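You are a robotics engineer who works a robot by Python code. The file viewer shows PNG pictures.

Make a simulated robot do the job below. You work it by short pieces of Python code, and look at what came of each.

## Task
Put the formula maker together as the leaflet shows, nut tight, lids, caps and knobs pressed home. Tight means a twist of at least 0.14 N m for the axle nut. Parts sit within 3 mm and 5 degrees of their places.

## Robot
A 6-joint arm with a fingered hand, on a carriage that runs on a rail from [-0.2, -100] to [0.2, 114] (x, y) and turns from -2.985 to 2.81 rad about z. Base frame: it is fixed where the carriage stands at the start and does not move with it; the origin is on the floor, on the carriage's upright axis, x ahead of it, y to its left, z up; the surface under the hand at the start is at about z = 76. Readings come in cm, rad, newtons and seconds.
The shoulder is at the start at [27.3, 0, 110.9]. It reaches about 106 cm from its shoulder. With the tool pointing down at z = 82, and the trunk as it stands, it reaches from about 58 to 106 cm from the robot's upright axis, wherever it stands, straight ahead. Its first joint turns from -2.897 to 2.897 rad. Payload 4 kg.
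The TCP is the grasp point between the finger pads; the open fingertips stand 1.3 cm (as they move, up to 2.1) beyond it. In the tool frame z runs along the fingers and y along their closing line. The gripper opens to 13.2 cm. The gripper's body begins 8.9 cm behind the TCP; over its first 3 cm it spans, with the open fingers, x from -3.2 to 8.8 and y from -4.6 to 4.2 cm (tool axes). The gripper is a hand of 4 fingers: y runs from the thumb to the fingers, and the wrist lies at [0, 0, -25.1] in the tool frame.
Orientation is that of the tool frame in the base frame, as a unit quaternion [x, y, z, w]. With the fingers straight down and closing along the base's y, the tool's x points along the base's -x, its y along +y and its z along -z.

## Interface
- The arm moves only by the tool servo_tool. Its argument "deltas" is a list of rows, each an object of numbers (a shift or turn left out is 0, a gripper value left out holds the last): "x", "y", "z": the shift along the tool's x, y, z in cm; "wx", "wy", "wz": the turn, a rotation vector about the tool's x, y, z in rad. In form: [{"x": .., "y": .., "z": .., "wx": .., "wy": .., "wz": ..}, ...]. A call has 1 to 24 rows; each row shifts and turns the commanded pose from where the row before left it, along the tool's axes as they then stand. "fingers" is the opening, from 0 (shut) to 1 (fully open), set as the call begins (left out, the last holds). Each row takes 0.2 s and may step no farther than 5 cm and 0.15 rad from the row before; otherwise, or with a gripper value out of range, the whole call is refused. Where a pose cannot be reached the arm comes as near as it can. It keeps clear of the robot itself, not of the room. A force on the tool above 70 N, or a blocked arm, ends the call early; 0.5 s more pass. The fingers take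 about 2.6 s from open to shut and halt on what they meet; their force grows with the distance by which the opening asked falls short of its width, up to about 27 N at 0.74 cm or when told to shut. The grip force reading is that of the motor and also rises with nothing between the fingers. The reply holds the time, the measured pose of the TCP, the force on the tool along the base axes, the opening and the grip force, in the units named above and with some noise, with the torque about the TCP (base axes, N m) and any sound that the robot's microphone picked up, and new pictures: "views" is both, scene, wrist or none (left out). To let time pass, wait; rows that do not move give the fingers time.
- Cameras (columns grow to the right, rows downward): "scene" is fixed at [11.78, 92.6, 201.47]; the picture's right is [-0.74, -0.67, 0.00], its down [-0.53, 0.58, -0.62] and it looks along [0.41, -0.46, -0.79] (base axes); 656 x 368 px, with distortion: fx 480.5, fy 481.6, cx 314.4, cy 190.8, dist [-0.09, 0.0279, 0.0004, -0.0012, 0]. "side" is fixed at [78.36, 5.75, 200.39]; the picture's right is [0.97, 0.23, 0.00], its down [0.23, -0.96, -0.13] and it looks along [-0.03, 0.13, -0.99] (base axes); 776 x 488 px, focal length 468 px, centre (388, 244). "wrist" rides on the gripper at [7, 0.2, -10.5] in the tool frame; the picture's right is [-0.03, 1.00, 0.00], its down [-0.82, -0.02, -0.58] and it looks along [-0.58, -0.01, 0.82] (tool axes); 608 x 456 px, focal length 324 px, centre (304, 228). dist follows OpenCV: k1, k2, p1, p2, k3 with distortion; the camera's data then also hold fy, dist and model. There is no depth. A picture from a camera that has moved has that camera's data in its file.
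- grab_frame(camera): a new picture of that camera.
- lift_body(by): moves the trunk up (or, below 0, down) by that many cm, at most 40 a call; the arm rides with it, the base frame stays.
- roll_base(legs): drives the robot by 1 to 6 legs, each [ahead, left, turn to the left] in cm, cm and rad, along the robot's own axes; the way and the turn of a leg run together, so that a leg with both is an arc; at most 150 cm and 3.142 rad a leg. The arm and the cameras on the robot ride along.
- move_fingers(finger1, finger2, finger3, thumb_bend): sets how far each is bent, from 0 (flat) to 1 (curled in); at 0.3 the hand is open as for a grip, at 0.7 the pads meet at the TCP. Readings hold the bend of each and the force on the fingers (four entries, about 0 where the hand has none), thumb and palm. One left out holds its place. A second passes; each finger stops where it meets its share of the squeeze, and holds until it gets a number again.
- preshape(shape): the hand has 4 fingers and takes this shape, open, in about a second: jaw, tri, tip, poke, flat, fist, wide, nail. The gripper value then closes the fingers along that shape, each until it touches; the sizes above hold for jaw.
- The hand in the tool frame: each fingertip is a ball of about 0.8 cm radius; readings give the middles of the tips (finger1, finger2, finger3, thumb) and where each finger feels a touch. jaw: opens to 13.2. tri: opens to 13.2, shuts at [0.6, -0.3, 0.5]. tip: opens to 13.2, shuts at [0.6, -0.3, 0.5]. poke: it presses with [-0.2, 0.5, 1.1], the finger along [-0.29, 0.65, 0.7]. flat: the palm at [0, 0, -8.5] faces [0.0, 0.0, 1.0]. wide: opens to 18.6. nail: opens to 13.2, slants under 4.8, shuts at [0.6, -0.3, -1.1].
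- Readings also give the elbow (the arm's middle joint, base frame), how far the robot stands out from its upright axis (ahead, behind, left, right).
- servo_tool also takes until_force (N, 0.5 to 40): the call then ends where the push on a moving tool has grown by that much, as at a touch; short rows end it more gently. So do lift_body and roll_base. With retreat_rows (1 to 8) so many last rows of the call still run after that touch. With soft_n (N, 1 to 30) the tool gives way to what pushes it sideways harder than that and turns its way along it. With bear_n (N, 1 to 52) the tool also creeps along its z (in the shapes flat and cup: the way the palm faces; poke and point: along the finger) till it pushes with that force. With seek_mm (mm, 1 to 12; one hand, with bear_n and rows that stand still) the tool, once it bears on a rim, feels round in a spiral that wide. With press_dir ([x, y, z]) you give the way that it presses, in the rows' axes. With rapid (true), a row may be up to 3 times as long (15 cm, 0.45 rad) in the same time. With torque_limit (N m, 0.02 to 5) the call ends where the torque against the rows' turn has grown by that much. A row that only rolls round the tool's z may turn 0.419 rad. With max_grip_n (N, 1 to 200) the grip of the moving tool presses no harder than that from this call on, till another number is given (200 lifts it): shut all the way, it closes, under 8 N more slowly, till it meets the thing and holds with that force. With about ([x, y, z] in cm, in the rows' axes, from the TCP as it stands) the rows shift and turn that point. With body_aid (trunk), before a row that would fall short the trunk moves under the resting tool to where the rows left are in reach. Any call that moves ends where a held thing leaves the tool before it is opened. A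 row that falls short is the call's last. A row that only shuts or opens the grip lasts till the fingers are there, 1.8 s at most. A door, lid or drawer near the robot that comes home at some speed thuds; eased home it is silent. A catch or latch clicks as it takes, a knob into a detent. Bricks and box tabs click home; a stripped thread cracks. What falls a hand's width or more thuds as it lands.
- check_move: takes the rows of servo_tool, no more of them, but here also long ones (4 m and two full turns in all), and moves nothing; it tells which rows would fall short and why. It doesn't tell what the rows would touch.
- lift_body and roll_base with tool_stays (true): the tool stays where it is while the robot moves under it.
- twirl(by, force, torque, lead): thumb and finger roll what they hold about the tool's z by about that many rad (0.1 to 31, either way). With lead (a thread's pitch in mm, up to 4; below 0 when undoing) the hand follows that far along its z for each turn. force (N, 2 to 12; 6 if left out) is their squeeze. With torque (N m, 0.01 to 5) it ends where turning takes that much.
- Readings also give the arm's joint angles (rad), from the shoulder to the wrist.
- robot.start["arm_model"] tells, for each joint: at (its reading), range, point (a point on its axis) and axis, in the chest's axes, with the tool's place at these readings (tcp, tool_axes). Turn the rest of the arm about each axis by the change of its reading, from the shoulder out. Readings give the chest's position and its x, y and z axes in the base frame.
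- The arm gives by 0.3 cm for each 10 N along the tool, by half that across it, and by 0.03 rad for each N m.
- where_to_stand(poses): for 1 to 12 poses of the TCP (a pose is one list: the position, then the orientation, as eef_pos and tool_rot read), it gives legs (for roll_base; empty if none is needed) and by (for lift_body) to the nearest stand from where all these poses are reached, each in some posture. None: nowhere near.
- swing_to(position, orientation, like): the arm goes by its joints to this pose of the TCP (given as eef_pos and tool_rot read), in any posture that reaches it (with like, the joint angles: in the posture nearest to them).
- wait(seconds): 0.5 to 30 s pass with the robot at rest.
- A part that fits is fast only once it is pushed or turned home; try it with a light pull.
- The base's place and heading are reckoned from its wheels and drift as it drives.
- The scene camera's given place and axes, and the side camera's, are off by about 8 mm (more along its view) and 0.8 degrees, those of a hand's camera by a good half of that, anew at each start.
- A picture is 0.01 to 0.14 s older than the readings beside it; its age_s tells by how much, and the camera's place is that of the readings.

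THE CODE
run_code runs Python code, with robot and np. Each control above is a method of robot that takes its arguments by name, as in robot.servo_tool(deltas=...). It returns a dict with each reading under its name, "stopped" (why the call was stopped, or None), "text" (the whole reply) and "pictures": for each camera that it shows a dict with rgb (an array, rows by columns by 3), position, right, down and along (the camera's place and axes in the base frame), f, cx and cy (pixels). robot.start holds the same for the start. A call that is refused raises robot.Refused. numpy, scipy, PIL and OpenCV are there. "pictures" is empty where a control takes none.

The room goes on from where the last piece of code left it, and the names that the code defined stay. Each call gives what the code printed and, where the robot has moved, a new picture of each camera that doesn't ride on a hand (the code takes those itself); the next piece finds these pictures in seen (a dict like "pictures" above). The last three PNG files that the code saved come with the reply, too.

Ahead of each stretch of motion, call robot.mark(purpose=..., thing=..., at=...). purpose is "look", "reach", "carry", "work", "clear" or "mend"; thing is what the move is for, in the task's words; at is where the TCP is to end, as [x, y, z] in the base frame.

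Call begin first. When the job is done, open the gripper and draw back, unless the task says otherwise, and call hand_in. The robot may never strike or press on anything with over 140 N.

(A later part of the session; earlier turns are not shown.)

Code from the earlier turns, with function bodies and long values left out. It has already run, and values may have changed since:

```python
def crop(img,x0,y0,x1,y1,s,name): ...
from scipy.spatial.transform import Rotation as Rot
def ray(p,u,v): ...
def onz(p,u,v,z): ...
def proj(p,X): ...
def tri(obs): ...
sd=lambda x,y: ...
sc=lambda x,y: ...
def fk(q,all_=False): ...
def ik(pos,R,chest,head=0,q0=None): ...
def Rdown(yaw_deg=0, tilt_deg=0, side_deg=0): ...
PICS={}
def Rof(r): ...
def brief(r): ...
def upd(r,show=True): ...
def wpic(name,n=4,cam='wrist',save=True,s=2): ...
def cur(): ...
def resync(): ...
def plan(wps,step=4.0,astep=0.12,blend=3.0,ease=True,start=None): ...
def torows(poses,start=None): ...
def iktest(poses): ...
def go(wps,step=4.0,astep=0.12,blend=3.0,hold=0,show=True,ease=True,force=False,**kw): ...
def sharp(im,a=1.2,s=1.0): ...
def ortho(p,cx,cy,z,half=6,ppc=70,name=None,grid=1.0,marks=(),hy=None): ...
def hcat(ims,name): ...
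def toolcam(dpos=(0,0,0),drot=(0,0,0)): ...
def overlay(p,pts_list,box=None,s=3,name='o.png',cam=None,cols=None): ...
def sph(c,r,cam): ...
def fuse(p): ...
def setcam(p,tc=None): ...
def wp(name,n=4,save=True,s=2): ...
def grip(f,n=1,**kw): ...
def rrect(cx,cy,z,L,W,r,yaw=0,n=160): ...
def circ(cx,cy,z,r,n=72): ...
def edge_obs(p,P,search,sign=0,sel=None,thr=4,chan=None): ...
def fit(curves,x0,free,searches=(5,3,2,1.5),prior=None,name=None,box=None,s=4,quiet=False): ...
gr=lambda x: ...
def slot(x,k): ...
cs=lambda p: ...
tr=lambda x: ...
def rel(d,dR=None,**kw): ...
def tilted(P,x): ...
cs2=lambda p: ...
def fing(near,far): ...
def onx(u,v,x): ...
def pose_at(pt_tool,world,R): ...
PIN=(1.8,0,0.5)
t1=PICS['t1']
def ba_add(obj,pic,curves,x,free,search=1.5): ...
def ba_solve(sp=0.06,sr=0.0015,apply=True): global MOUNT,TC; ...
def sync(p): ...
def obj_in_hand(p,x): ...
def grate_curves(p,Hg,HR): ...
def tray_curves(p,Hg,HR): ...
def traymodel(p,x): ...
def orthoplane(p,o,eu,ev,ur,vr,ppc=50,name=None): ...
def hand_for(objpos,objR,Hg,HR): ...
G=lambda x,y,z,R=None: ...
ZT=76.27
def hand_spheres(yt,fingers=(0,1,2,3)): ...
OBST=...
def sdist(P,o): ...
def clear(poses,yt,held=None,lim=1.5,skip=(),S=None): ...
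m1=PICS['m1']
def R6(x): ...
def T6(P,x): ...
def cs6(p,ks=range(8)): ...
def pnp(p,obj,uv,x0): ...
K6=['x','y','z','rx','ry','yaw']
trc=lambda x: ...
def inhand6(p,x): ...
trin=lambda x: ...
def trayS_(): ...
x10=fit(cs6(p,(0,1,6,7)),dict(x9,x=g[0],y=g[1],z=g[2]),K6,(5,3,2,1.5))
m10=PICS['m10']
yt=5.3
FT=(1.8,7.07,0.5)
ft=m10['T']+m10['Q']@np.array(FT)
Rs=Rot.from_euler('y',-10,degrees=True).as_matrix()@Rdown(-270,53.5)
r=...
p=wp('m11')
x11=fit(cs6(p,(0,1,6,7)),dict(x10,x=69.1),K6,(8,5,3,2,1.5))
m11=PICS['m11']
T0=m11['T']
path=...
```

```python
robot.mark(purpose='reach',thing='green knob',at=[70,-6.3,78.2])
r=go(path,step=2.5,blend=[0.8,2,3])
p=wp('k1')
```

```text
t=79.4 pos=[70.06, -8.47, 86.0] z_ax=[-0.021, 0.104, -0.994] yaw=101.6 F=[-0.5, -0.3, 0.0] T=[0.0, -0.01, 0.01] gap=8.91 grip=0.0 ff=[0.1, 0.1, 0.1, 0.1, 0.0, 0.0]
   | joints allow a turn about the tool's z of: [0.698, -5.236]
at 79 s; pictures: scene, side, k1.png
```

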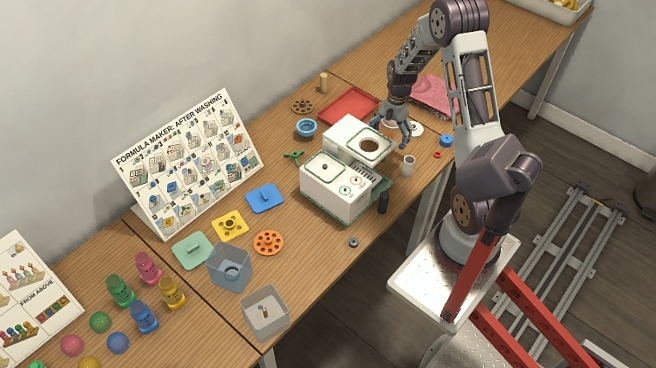

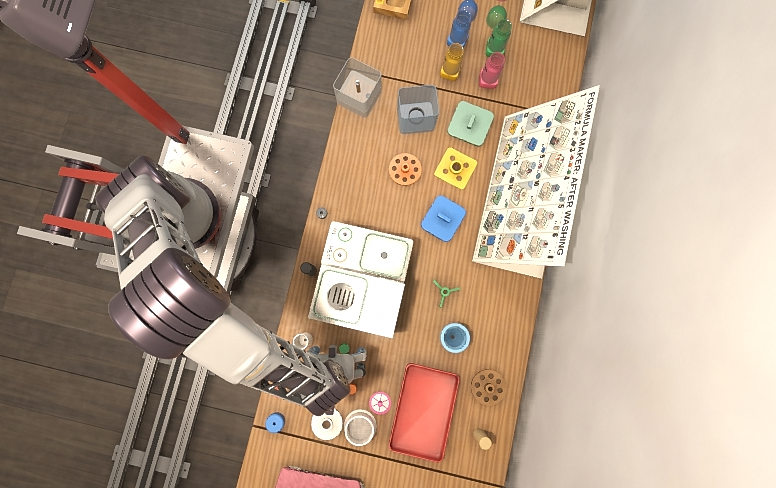

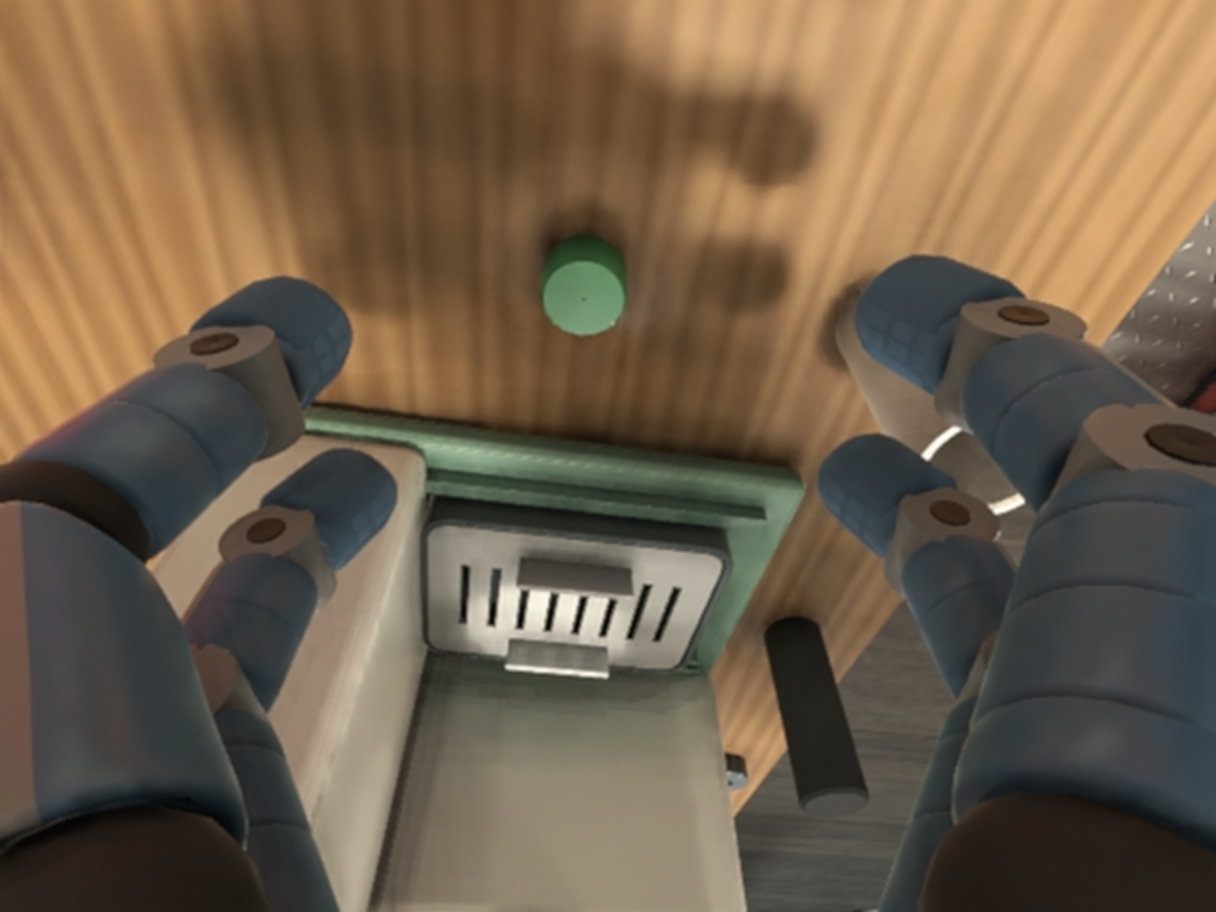

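```python
k1=PICS['k1']
def near(p,c,w=0.2):
    def s(P,x):
        v=p['position'][:2]-P[:,:2].mean(0); v/=np.linalg.norm(v); u=P[:,:2]-P[:,:2].mean(0); u/=np.linalg.norm(u,axis=1)[:,None]
        return c*(u@v)>w
    return s
top=lambda x:circ(x['x'],x['y'],x['z'],x['r']); bot=lambda x:circ(x['x'],x['y'],x['z0'],x.get('rb',x['r']))
g=onz(k1,584/2,299/2,78.0); print(g)
xk=fit([dict(p=k1,f=top),dict(p=k1,f=bot,sel=near(k1,1),chan=[1,-1,0],sign=1)],dict(x=g[0],y=g[1],z=78.0,r=1.25,z0=ZT),['x','y','z','r'],(3,2,1.5),name='a.png')
m4=PICS['m4']; print(tri([(m1,777/2,365/2),(m4,1015/2,210/2)]))
xo=fit([dict(p=m1,f=top,sel=near(m1,-1,-.1),chan=[-1,0,1],sign=1),dict(p=m4,f=top,sel=near(m4,-1,-.1),chan=[-1,0,1],sign=1),dict(p=m4,f=bot,sel=near(m4,1),chan=[-1,0,1],sign=1)],dict(x=74.75,y=-16,z=77.9,r=1.25,z0=ZT),['x','y','z','r'],(4,3,2,1.5),name='b.png')
print('seal',onz(m1,826/2,644/2,77.1),onz(m1,801/2,642/2,77.1),onz(m1,853/2,642/2,77.1))
xk2=fit(cs6(k1,(0,1,6,7)),x11,K6,(4,3,2,1.5))
hcat([crop(sharp(t1['rgb'],.5),160,355,400,410,7,'c.png')],'c.png')
```

```text
[70.37 -6.9  78.  ]
{'x': 70.384, 'y': -6.935, 'z': 78.124, 'r': 1.192} n [72, 31] med 0.13
(array([ 74.74, -16.07,  77.8 ]), [0.02, 0.02])
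{'x': 74.713, 'y': -16.1, 'z': 77.675, 'r': 1.283} n [38, 38, 19] med 0.32
seal [ 56.98 -21.06  77.1 ] [ 57.2  -19.65  77.1 ] [ 57.11 -22.52  77.1 ]
{'x': 69.117, 'y': 6.051, 'z': 79.628, 'rx': -0.034, 'ry': -0.167, 'yaw': -0.207} n [146, 40, 39, 40, 40] med 0.15
at 79 s; pictures: a.png, b.png, c.png
```

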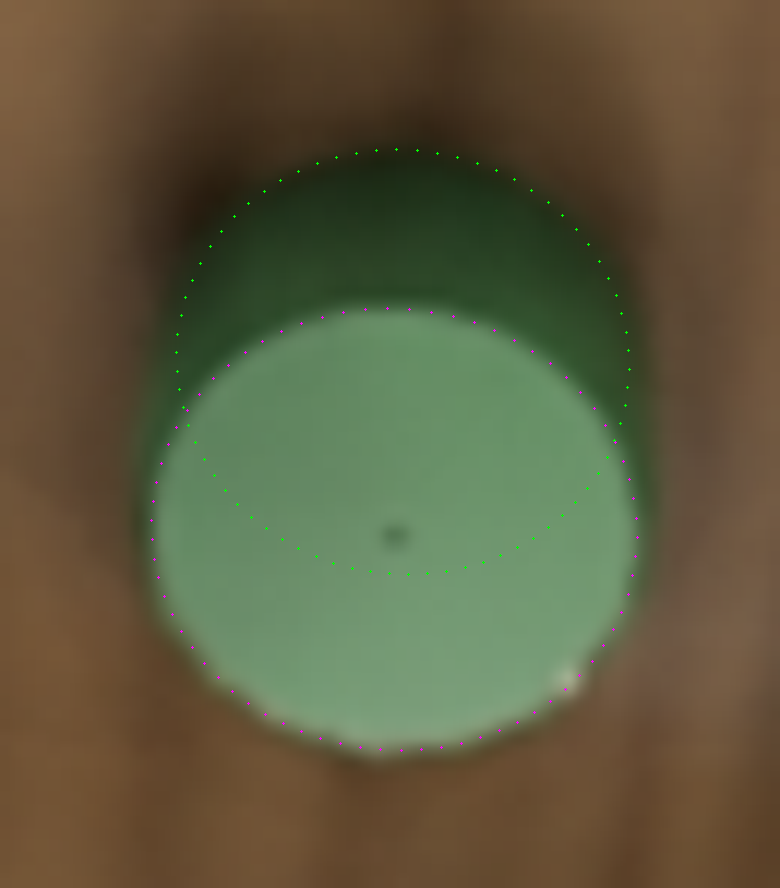

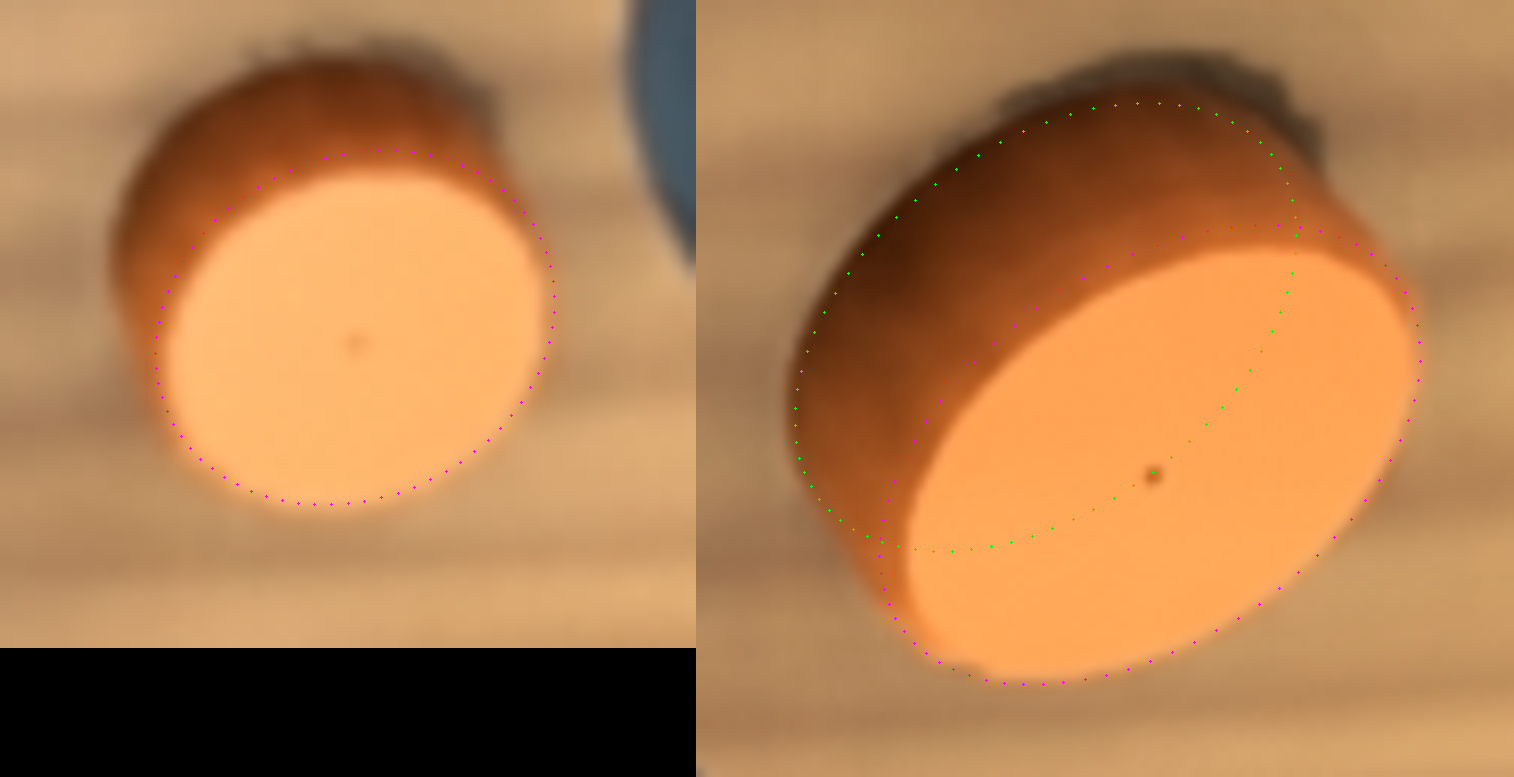

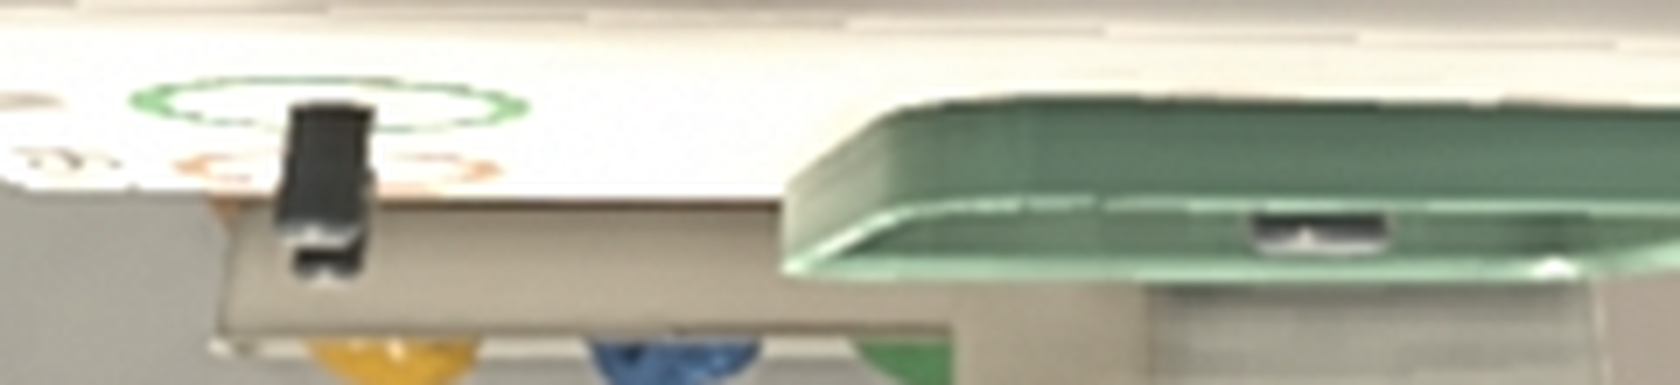

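```python
xk=fit([dict(p=k1,f=top)],dict(xk,z=77.87),['x','y','r'],(3,2,1.5))
sync(k1)
RK=Rdown(-255)
robot.mark(purpose='reach',thing='green knob',at=[xk['x'],xk['y'],77.75])
path=[((xk['x'],xk['y']-0.3,81),RK),((xk['x'],xk['y'],78.6),RK)]
b=clear(plan(path,step=2),2.8,skip=('gknob',))
r=go(path,step=2,fingers=0.27)
p=wp('k2'); print(r['fingertips'])
xk=fit([dict(p=p,f=top)],xk,['x','y','z'],(6,4,3,2,1.5)); print(p['T'],p['Q'].T@(np.array([xk['x'],xk['y'],xk['z']])-p['T']))
```

```text
{'x': 70.371, 'y': -6.802, 'r': 1.209} n [72] med 0.1
clearance 5 rows {'table': (1.03, 4, [1.8, 2.8, 0.5])}
t=80.9 pos=[70.31, -6.82, 78.46] z_ax=[0.001, 0.002, -1.0] yaw=105.1 F=[-0.4, -0.3, -0.2] T=[0.02, 0.01, 0.02] gap=3.6 grip=6.6 ff=[0.1, 0.0, 0.0, 0.1, 0.0, 0.1]
   | joints allow a turn about the tool's z of: [0.524, -5.411]
[[1.77, 1.93, 0.44], [-1.82, 2.03, 0.48], [-1.78, -2.01, 0.41], [1.82, -2.71, 0.42]]
{'x': 70.315, 'y': -6.736, 'z': 77.722} n [72] med 0.08
[70.26 -6.79 78.45] [-0.04 -0.07  0.73]
at 81 s; pictures: scene, side, k2.png
```

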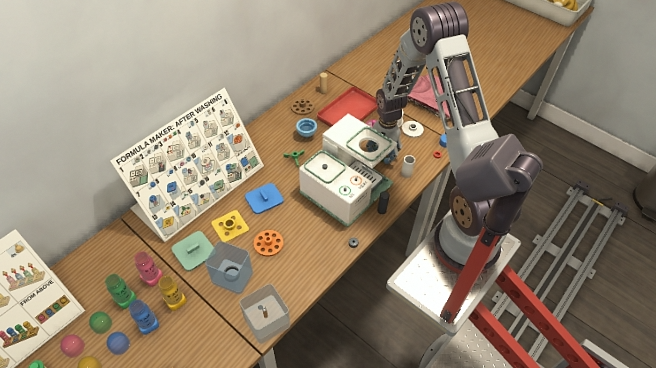

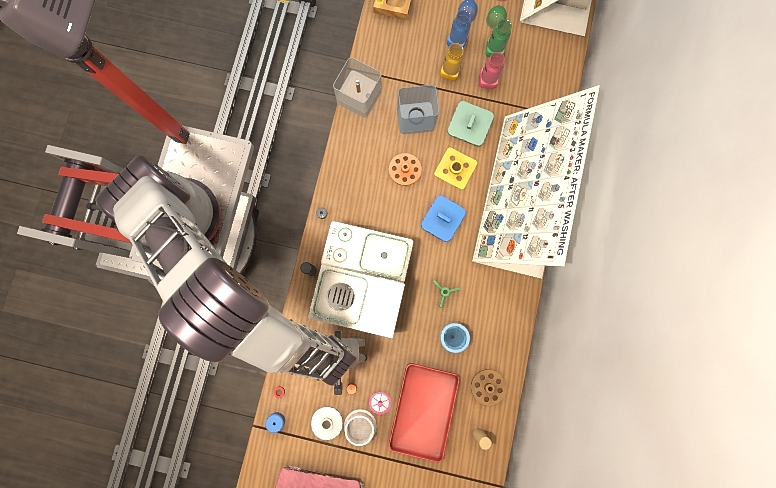

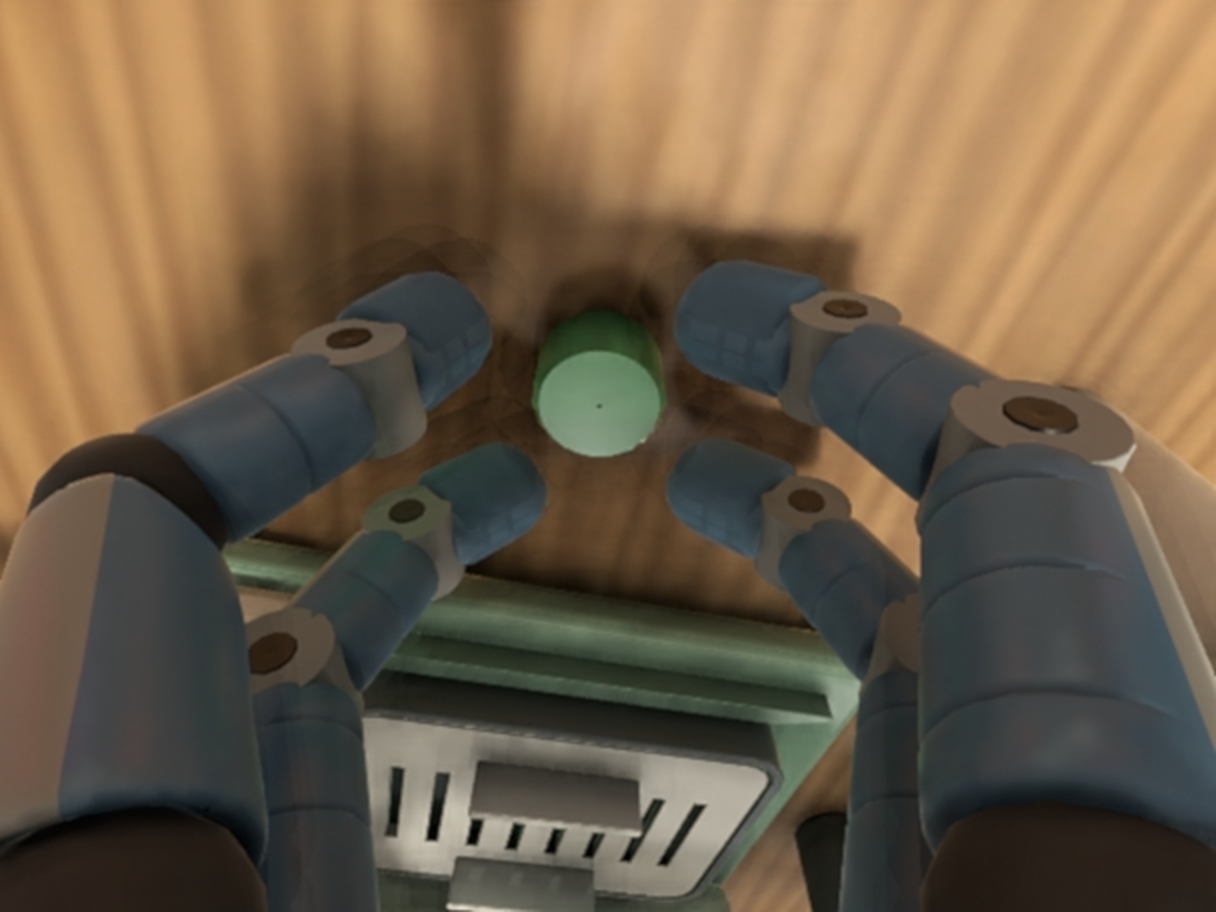

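```python
r=rel([0.04,0.04,-0.7],step=0.4)
r=grip(0.0,max_grip_n=10); print(r['fingertips'],r['bend'])
p=wp('k3')
xk=fit([dict(p=p,f=top)],xk,['x','y','z'],(6,4,3,2,1.5)); print(p['T'],p['Q'].T@(np.array([xk['x'],xk['y'],xk['z']])-p['T']))
```

```text
t=81.7 pos=[70.24, -6.81, 77.78] z_ax=[0.002, -0.001, -1.0] yaw=105.1 F=[-0.5, 0.5, 0.0] T=[0.04, 0.03, -0.03] gap=3.6 grip=0.1 ff=[0.1, 0.1, 0.1, 0.0, 0.0, 0.0]
   | joints allow a turn about the tool's z of: [0.524, -5.411]
t=83.6 pos=[70.23, -6.8, 77.79] z_ax=[0.002, -0.001, -1.0] yaw=105.1 F=[-0.6, -0.2, 0.5] T=[-0.02, 0.01, 0.03] gap=0.0 grip=9.6 ff=[1.9, 0.9, 1.7, 0.1, 1.7, 0.1]
   | mean force: [-0.17, -0.2, 0.38] | touch: [[1.37, 0.35, 0.59], [-1.25, 0.46, 0.47], [-1.31, -0.49, 0.51], [1.39, -0.3, 0.48]] | joints allow a turn about the tool's z of: [0.524, -5.411]
[[1.82, 0.85, 0.56], [-1.83, 0.95, 0.55], [-1.84, -0.75, 0.54], [1.93, -0.8, 0.63]] [0.7, 0.69, 0.7, 0.7]
{'x': 70.189, 'y': -6.822, 'z': 77.691} n [71] med 0.18
[70.26 -6.81 77.8 ] [-0.01  0.07  0.1 ]
at 84 s; pictures: scene, side, k3.png
```

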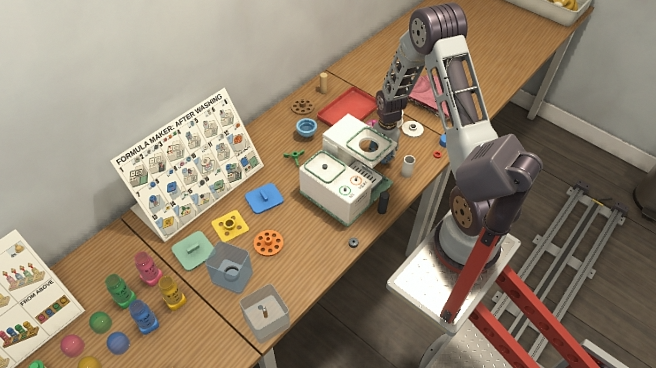

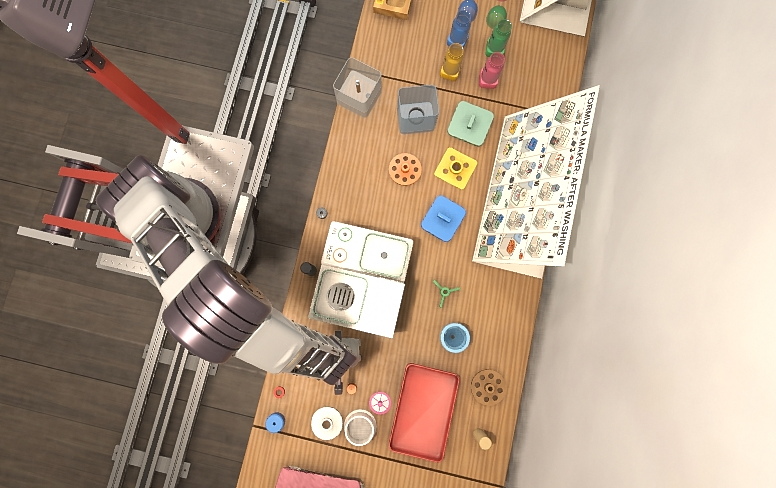

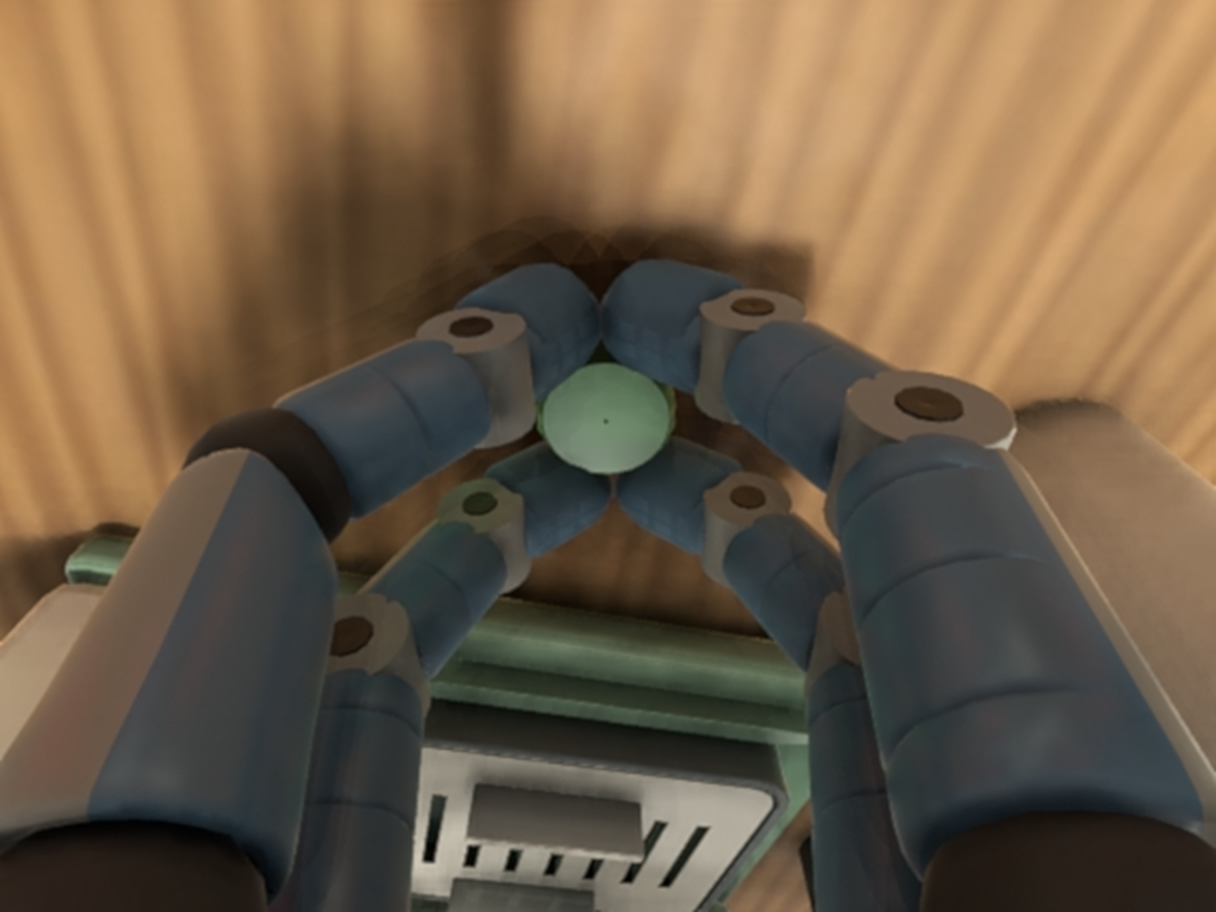

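```python
r=grip(0.0,max_grip_n=25); print(r['fingertips'],r['bend'])
w2=PICS['w2']
ring=lambda k:(lambda x:circ(x['x'],x['y'],x['z'],x[k]))
gch=[1,-1,0]
g=onz(w2,912/2,0,89.2); print(g)
xr=fit([dict(p=w2,f=ring('r'),sign=1),dict(p=w2,f=ring('ri'),sign=-1),dict(p=t1,f=ring('r'),sign=1,sel=lambda P,x:abs(P[:,0]-x['x'])>0.7)],dict(x=64.8,y=20.7,z=89.2,r=1.8,ri=1.5),['x','y','z','r','ri'],(4,3,2,1.5),name='a.png')
xro=fit([dict(p=w2,f=ring('r'),sign=1),dict(p=w2,f=ring('ri'),sign=-1)],dict(xr,y=15.6),['x','y'],(4,3,2,1.5))
print('pin top',tri([(t1,160+322/7,355+232/7),(w2,917/2,2/2)]),tri([(t1,160+328/7,355+272/7),(w2,767/2,8/2)]))
print('port top',tri([(t1,160+1320/7,355+245/7),(w2,794/2,289/2)]))
```

```text
t=84.1 pos=[70.23, -6.8, 77.78] z_ax=[0.002, -0.001, -1.0] yaw=105.1 F=[0.2, -0.6, 0.1] T=[0.02, -0.02, 0.01] gap=0.0 grip=25.1 ff=[0.1, 0.0, 0.0, 0.0, 0.1, 0.0]
   | mean force: [0.08, 0.03, -0.21] | joints allow a turn about the tool's z of: [0.524, -5.411]
[[1.76, 0.42, 0.32], [-1.81, 0.44, 0.36], [-1.78, -0.4, 0.39], [1.86, -0.22, 0.35]] [0.72, 0.72, 0.72, 0.71]
[64.91 20.91 89.2 ]
{'x': 64.93, 'y': 20.852, 'z': 89.084, 'r': 1.797, 'ri': 1.469} n [34, 34, 52] med 0.13
{'x': 64.931, 'y': 15.648} n [36, 36] med 0.13
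pin top (array([64.94, 20.75, 90.1 ]), [0.02, 0.02]) (array([64.92, 15.59, 90.09]), [0.05, 0.05])
port top (array([75.27, 17.96, 89.91]), [0.06, 0.06])
at 84 s; pictures: scene, side, a.png
```

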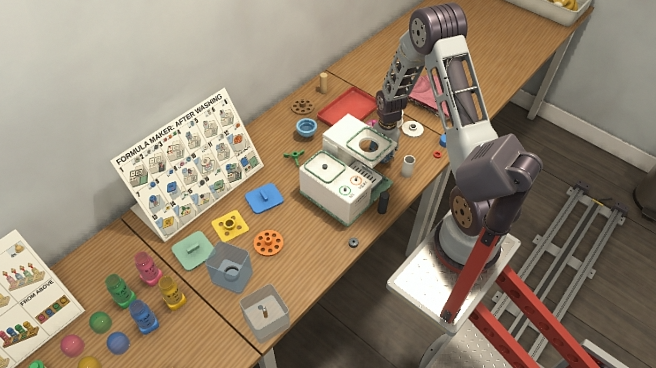

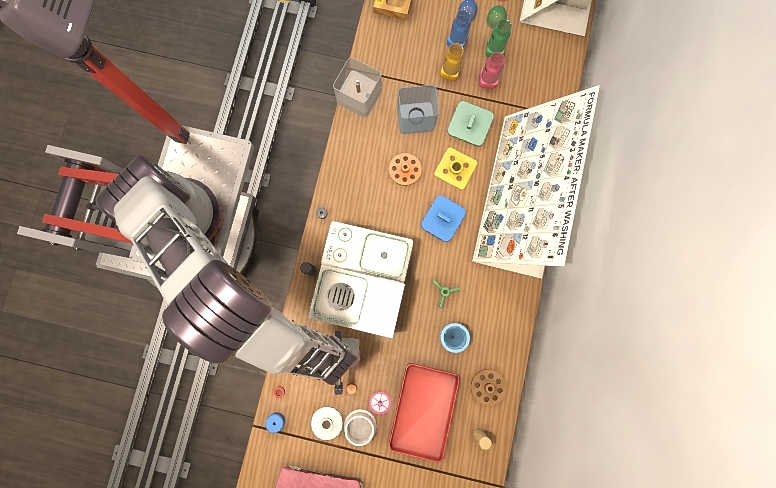

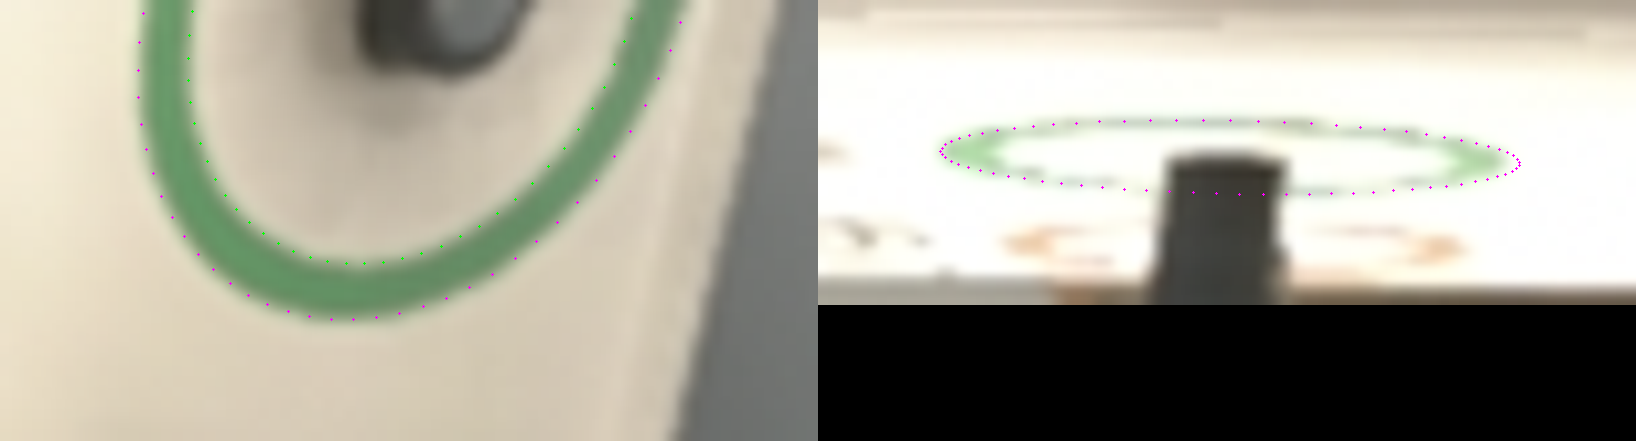

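```python
robot.mark(purpose='mend',thing='green knob',at=[70.3,-6.8,77.8])
r=go([((70.23,-6.8,79.8),None),((71.3,-7.2,81),None)],step=1.5,blend=0.8)
r=upd(robot.preshape(shape='tip')); print(r['fingertips'],r['bend'],r['shape'])
p=wp('k4')
```

```text
t=85.1 pos=[71.16, -7.24, 81.11] z_ax=[0.002, -0.001, -1.0] yaw=105.1 F=[0.3, -1.1, -0.1] T=[-0.03, -0.01, 0.01] gap=0.0 grip=25.8 ff=[0.0, 0.1, 0.1, 0.1, 0.0, 0.0]
   | joints allow a turn about the tool's z of: [0.524, -5.411]
t=86.0 pos=[71.15, -7.24, 81.07] z_ax=[0.002, -0.001, -1.0] yaw=105.1 F=[0.5, 0.6, 0.4] T=[-0.04, 0.01, 0.01] gap=12.13 grip=0.0 ff=[0.0, 0.0, 0.0, 0.0, 0.0, 0.0]
[[1.8, 6.51, 0.89], [-1.87, 6.69, 0.81], [-1.86, -6.53, 0.75], [1.81, -6.78, 0.74]] [0.35, 0.34, 0.35, 0.33] tip
at 86 s; pictures: scene, side, k4.png
```

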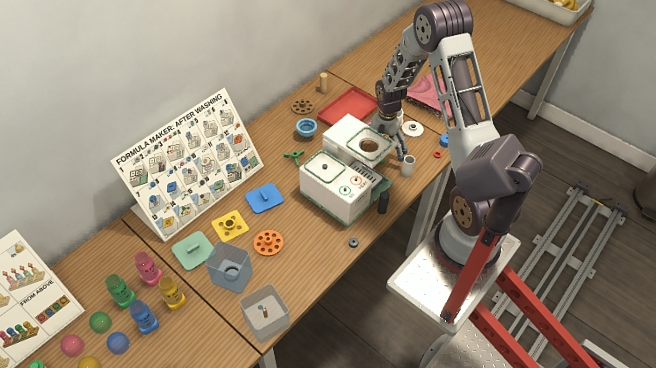

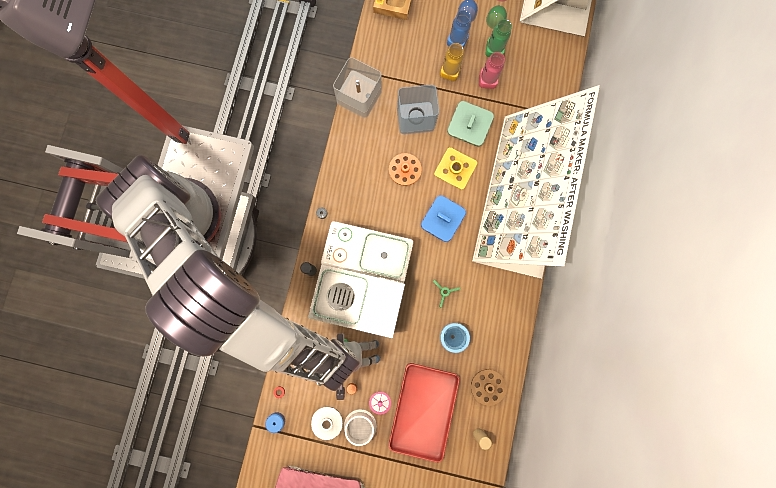

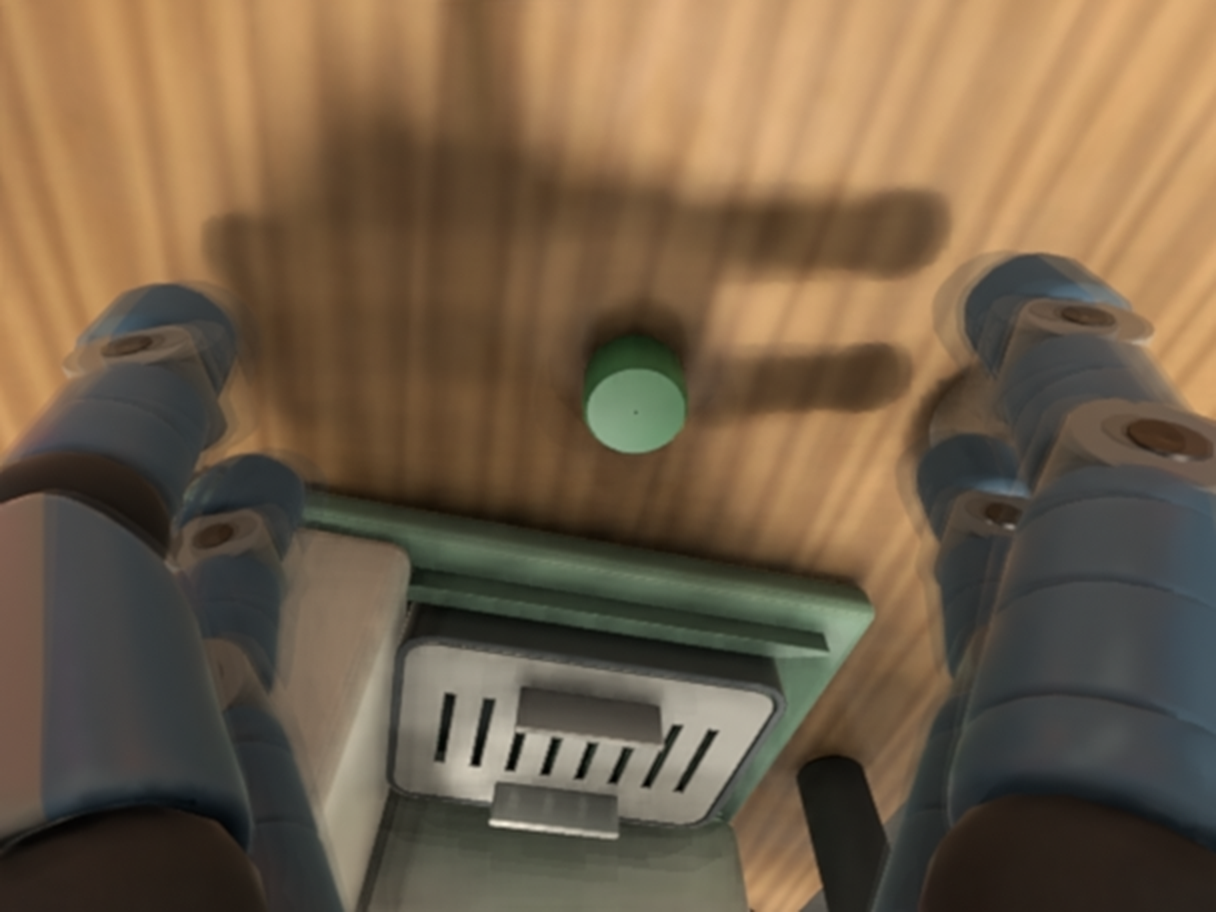

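```python
k4=PICS['k4']; xk=fit([dict(p=k4,f=top)],xk,['x','y'],(4,3,2,1.5)); sync(k4)
r=go([pose_at((1.8,0,0),(xk['x'],xk['y'],79.6),RK)],step=0.6,hold=4,fingers=0.28)
print(r['fingertips'],r['bend'])
p=wp('k5')
```

```text
{'x': 70.272, 'y': -6.675} n [29] med 0.62
t=88.8 pos=[69.77, -4.77, 79.4] z_ax=[0.002, -0.001, -1.0] yaw=105.1 F=[0.3, 0.5, -0.1] T=[0.02, 0.02, 0.0] gap=3.58 grip=0.0 ff=[0.0, 0.1, 0.0, 0.1, 0.0, 0.0]
   | mean force: [0.2, -0.3, 0.07] | joints allow a turn about the tool's z of: [0.524, -5.411]
[[1.79, 2.64, 0.62], [-1.76, 2.65, 0.44], [-1.76, -2.65, 0.49], [1.77, -2.73, 0.51]] [0.59, 0.59, 0.59, 0.59]
at 89 s; pictures: scene, side, k5.png
```

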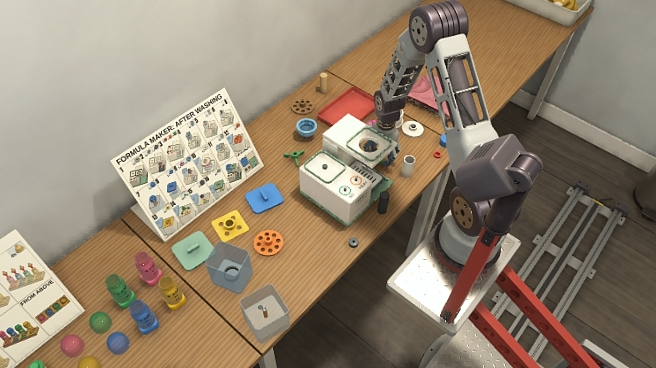

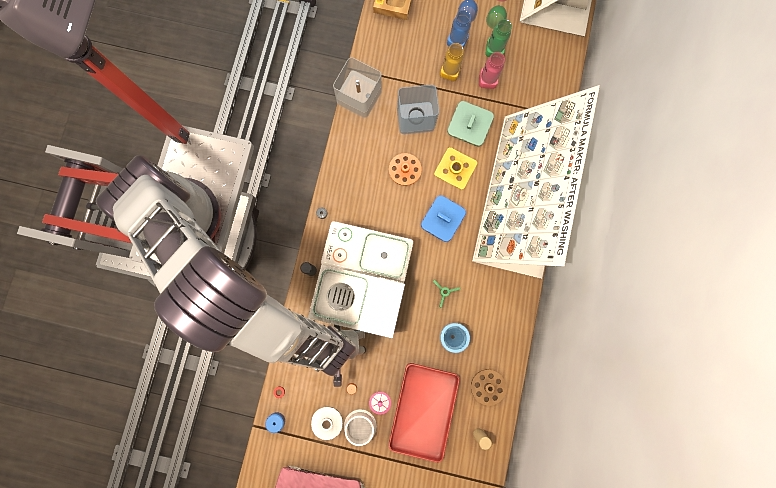

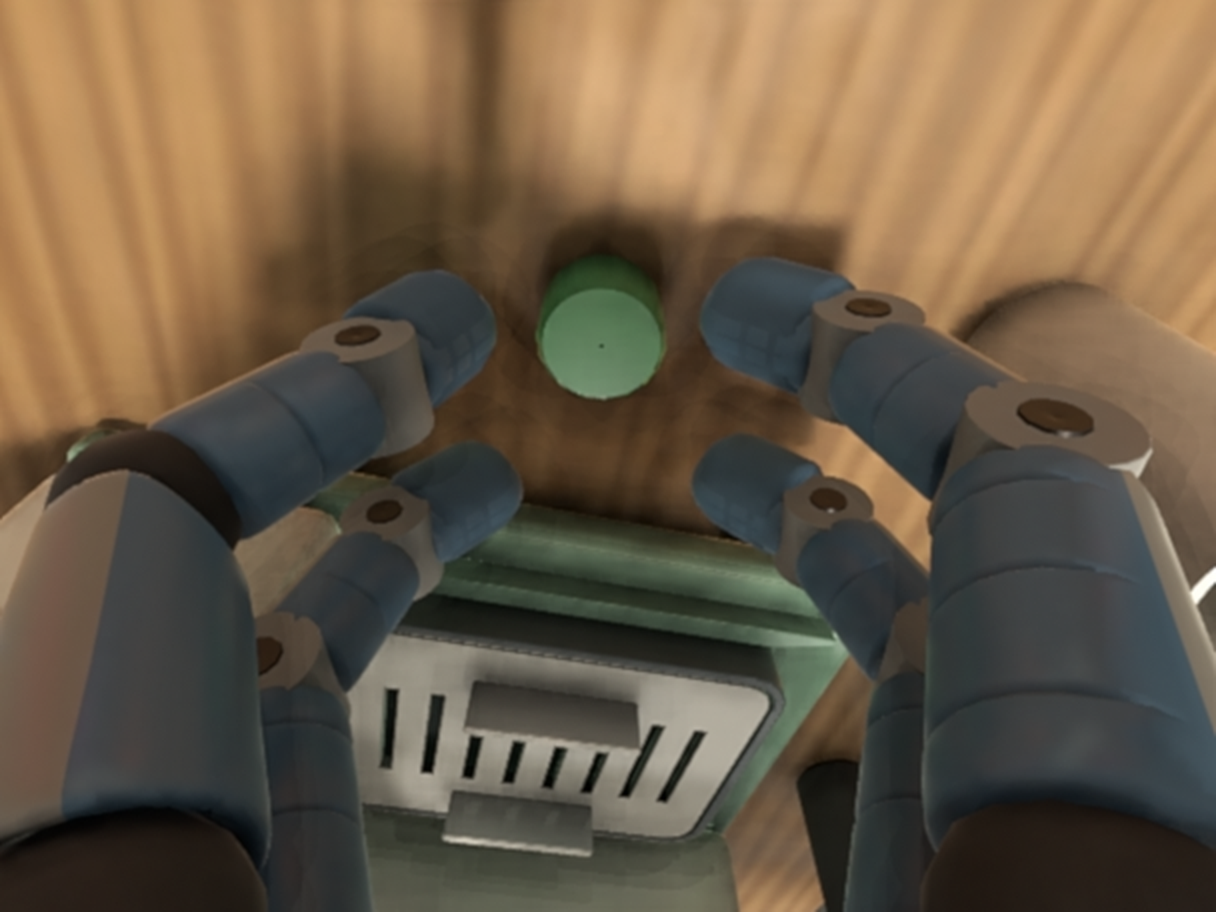

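```python
k5=PICS['k5']; g=onz(k5,601/2,345/2,77.75)
xk=fit([dict(p=k5,f=top)],dict(xk,x=g[0],y=g[1],z=77.75),['x','y','z'],(3,2,1.5))
def intool(p,P): return p['Q'].T@(np.array(P,float)-p['T'])
h=intool(k5,[xk['x'],xk['y'],xk['z']]); print(h)
robot.mark(purpose='reach',thing='green knob',at=[69.8,-5.0,77.75])
r=rel(k5['Q']@np.array([h[0]-1.8,h[1],h[2]-0.05]),step=0.6)
r=grip(0.0,max_grip_n=14); print(r['fingertips'],r['bend'])
p=wp('k6')
g=p['T']+p['Q']@np.array([1.8,0,0.05])
xk=fit([dict(p=p,f=top)],dict(xk,x=g[0],y=g[1]),['x','y','z'],(6,4,3,2,1.5)); print(p['T'],intool(p,[xk['x'],xk['y'],xk['z']]))
```

```text
{'x': 70.001, 'y': -5.581, 'z': 77.728} n [69] med 0.11
[0.81 0.01 1.68]
t=90.1 pos=[69.54, -3.92, 77.79] z_ax=[0.001, 0.002, -1.0] yaw=105.1 F=[-0.4, 0.6, 0.1] T=[0.0, -0.03, -0.01] gap=3.63 grip=0.0 ff=[0.0, 0.0, 0.0, 0.0, 0.1, 0.0]
   | joints allow a turn about the tool's z of: [0.524, -5.411]
t=91.2 pos=[69.54, -3.92, 77.79] z_ax=[0.002, -0.001, -1.0] yaw=105.1 F=[0.1, -0.6, -0.3] T=[0.0, 0.03, -0.04] gap=2.04 grip=0.0 ff=[0.7, 0.1, 0.0, 0.0, 0.6, 0.0]
   | mean force: [-0.23, -0.06, -0.09] | touch: [[1.93, 1.27, 0.46], -, -, [1.8, -1.42, 0.52]] | joints allow a turn about the tool's z of: [0.524, -5.411]
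[[1.82, 1.99, 0.55], [-1.81, 1.36, 0.5], [-1.82, -1.35, 0.5], [1.77, -2.11, 0.52]] [0.63, 0.66, 0.67, 0.62]
{'x': 70.044, 'y': -5.639, 'z': 77.73} n [66] med 0.1
[69.54 -3.95 77.75] [ 1.76 -0.05  0.02]
at 91 s; pictures: scene, side, k6.png
```

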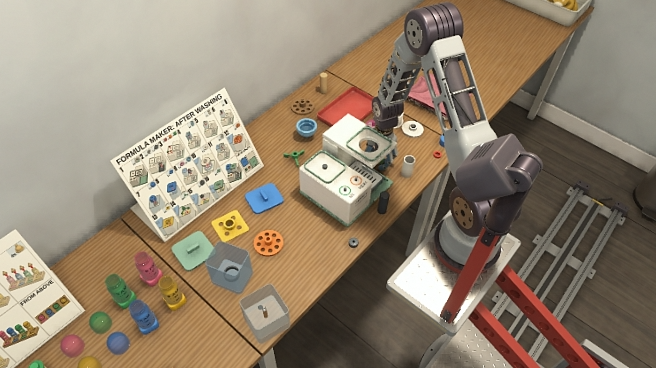

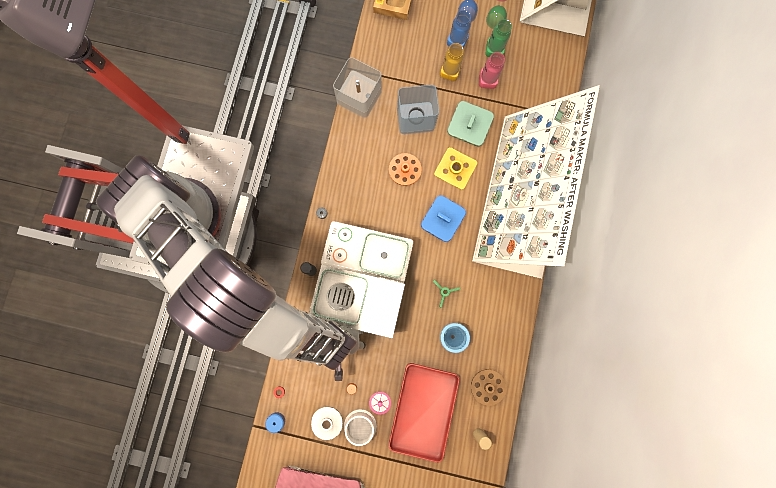

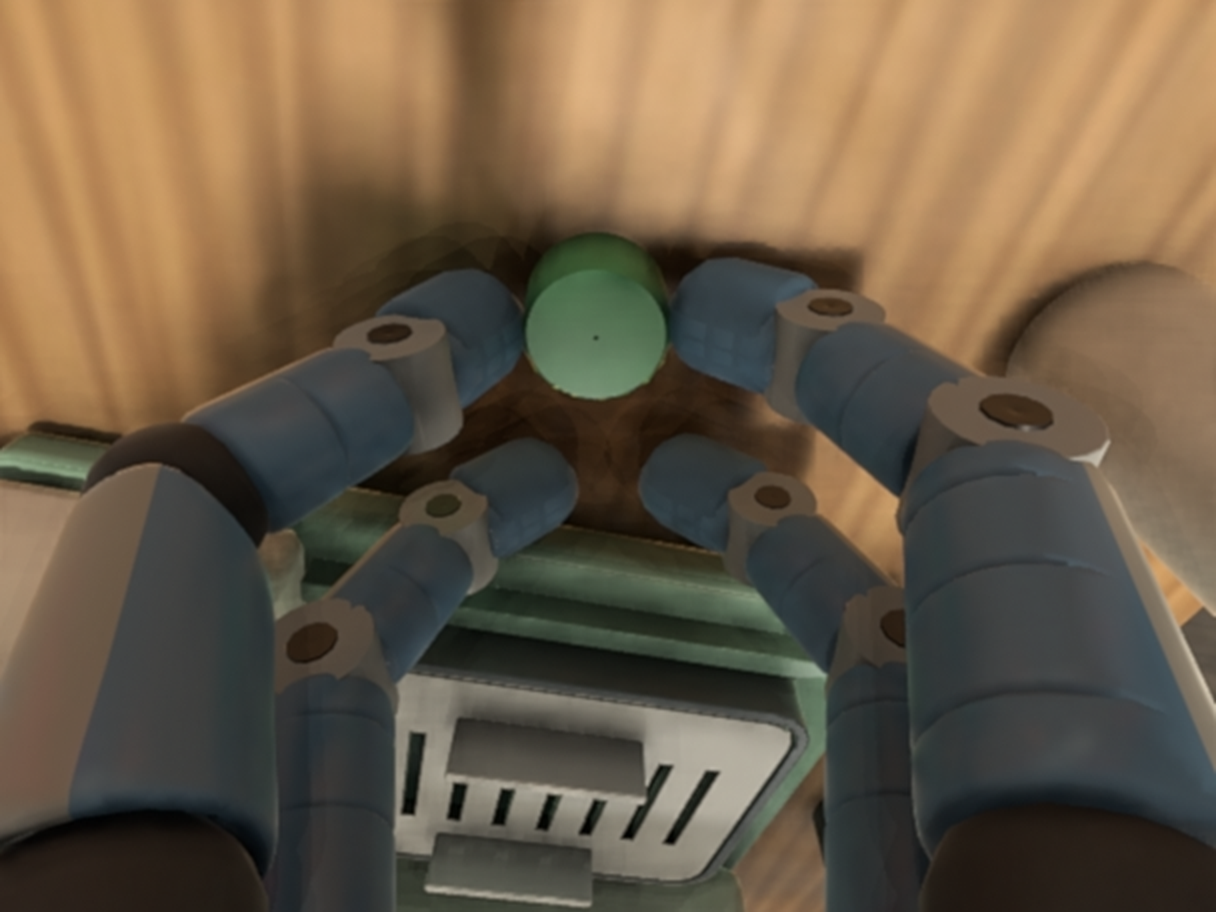

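```python
r=grip(0.0,n=3,max_grip_n=14); print(r['fingertips'],r['bend'])
p=wp('k6',save=False)
xk=fit([dict(p=p,f=top)],xk,['x','y','z'],(6,4,3,2,1.5)); print(p['T'],intool(p,[xk['x'],xk['y'],xk['z']]))
crop(p['rgb'],200,90,420,300,4,'a.png')
```

```text
t=92.2 pos=[69.55, -3.92, 77.79] z_ax=[0.002, -0.001, -1.0] yaw=105.1 F=[-0.3, 0.1, -0.5] T=[0.0, 0.02, -0.01] gap=1.61 grip=14.1 ff=[12.2, 0.1, 0.0, 0.0, 12.1, 0.0]
   | mean force: [-0.1, 0.05, -0.27] | touch: [[1.9, 1.19, 0.54], -, -, [1.79, -1.42, 0.4]] | joints allow a turn about the tool's z of: [0.524, -5.411]
[[1.87, 1.75, 0.53], [-1.8, 0.58, 0.4], [-1.83, -0.47, 0.43], [1.84, -1.9, 0.55]] [0.65, 0.71, 0.72, 0.63]
{'x': 70.054, 'y': -5.636, 'z': 77.828} n [63] med 0.11
[69.54 -3.95 77.75] [ 1.76 -0.05 -0.07]
at 92 s; pictures: scene, side, a.png
```

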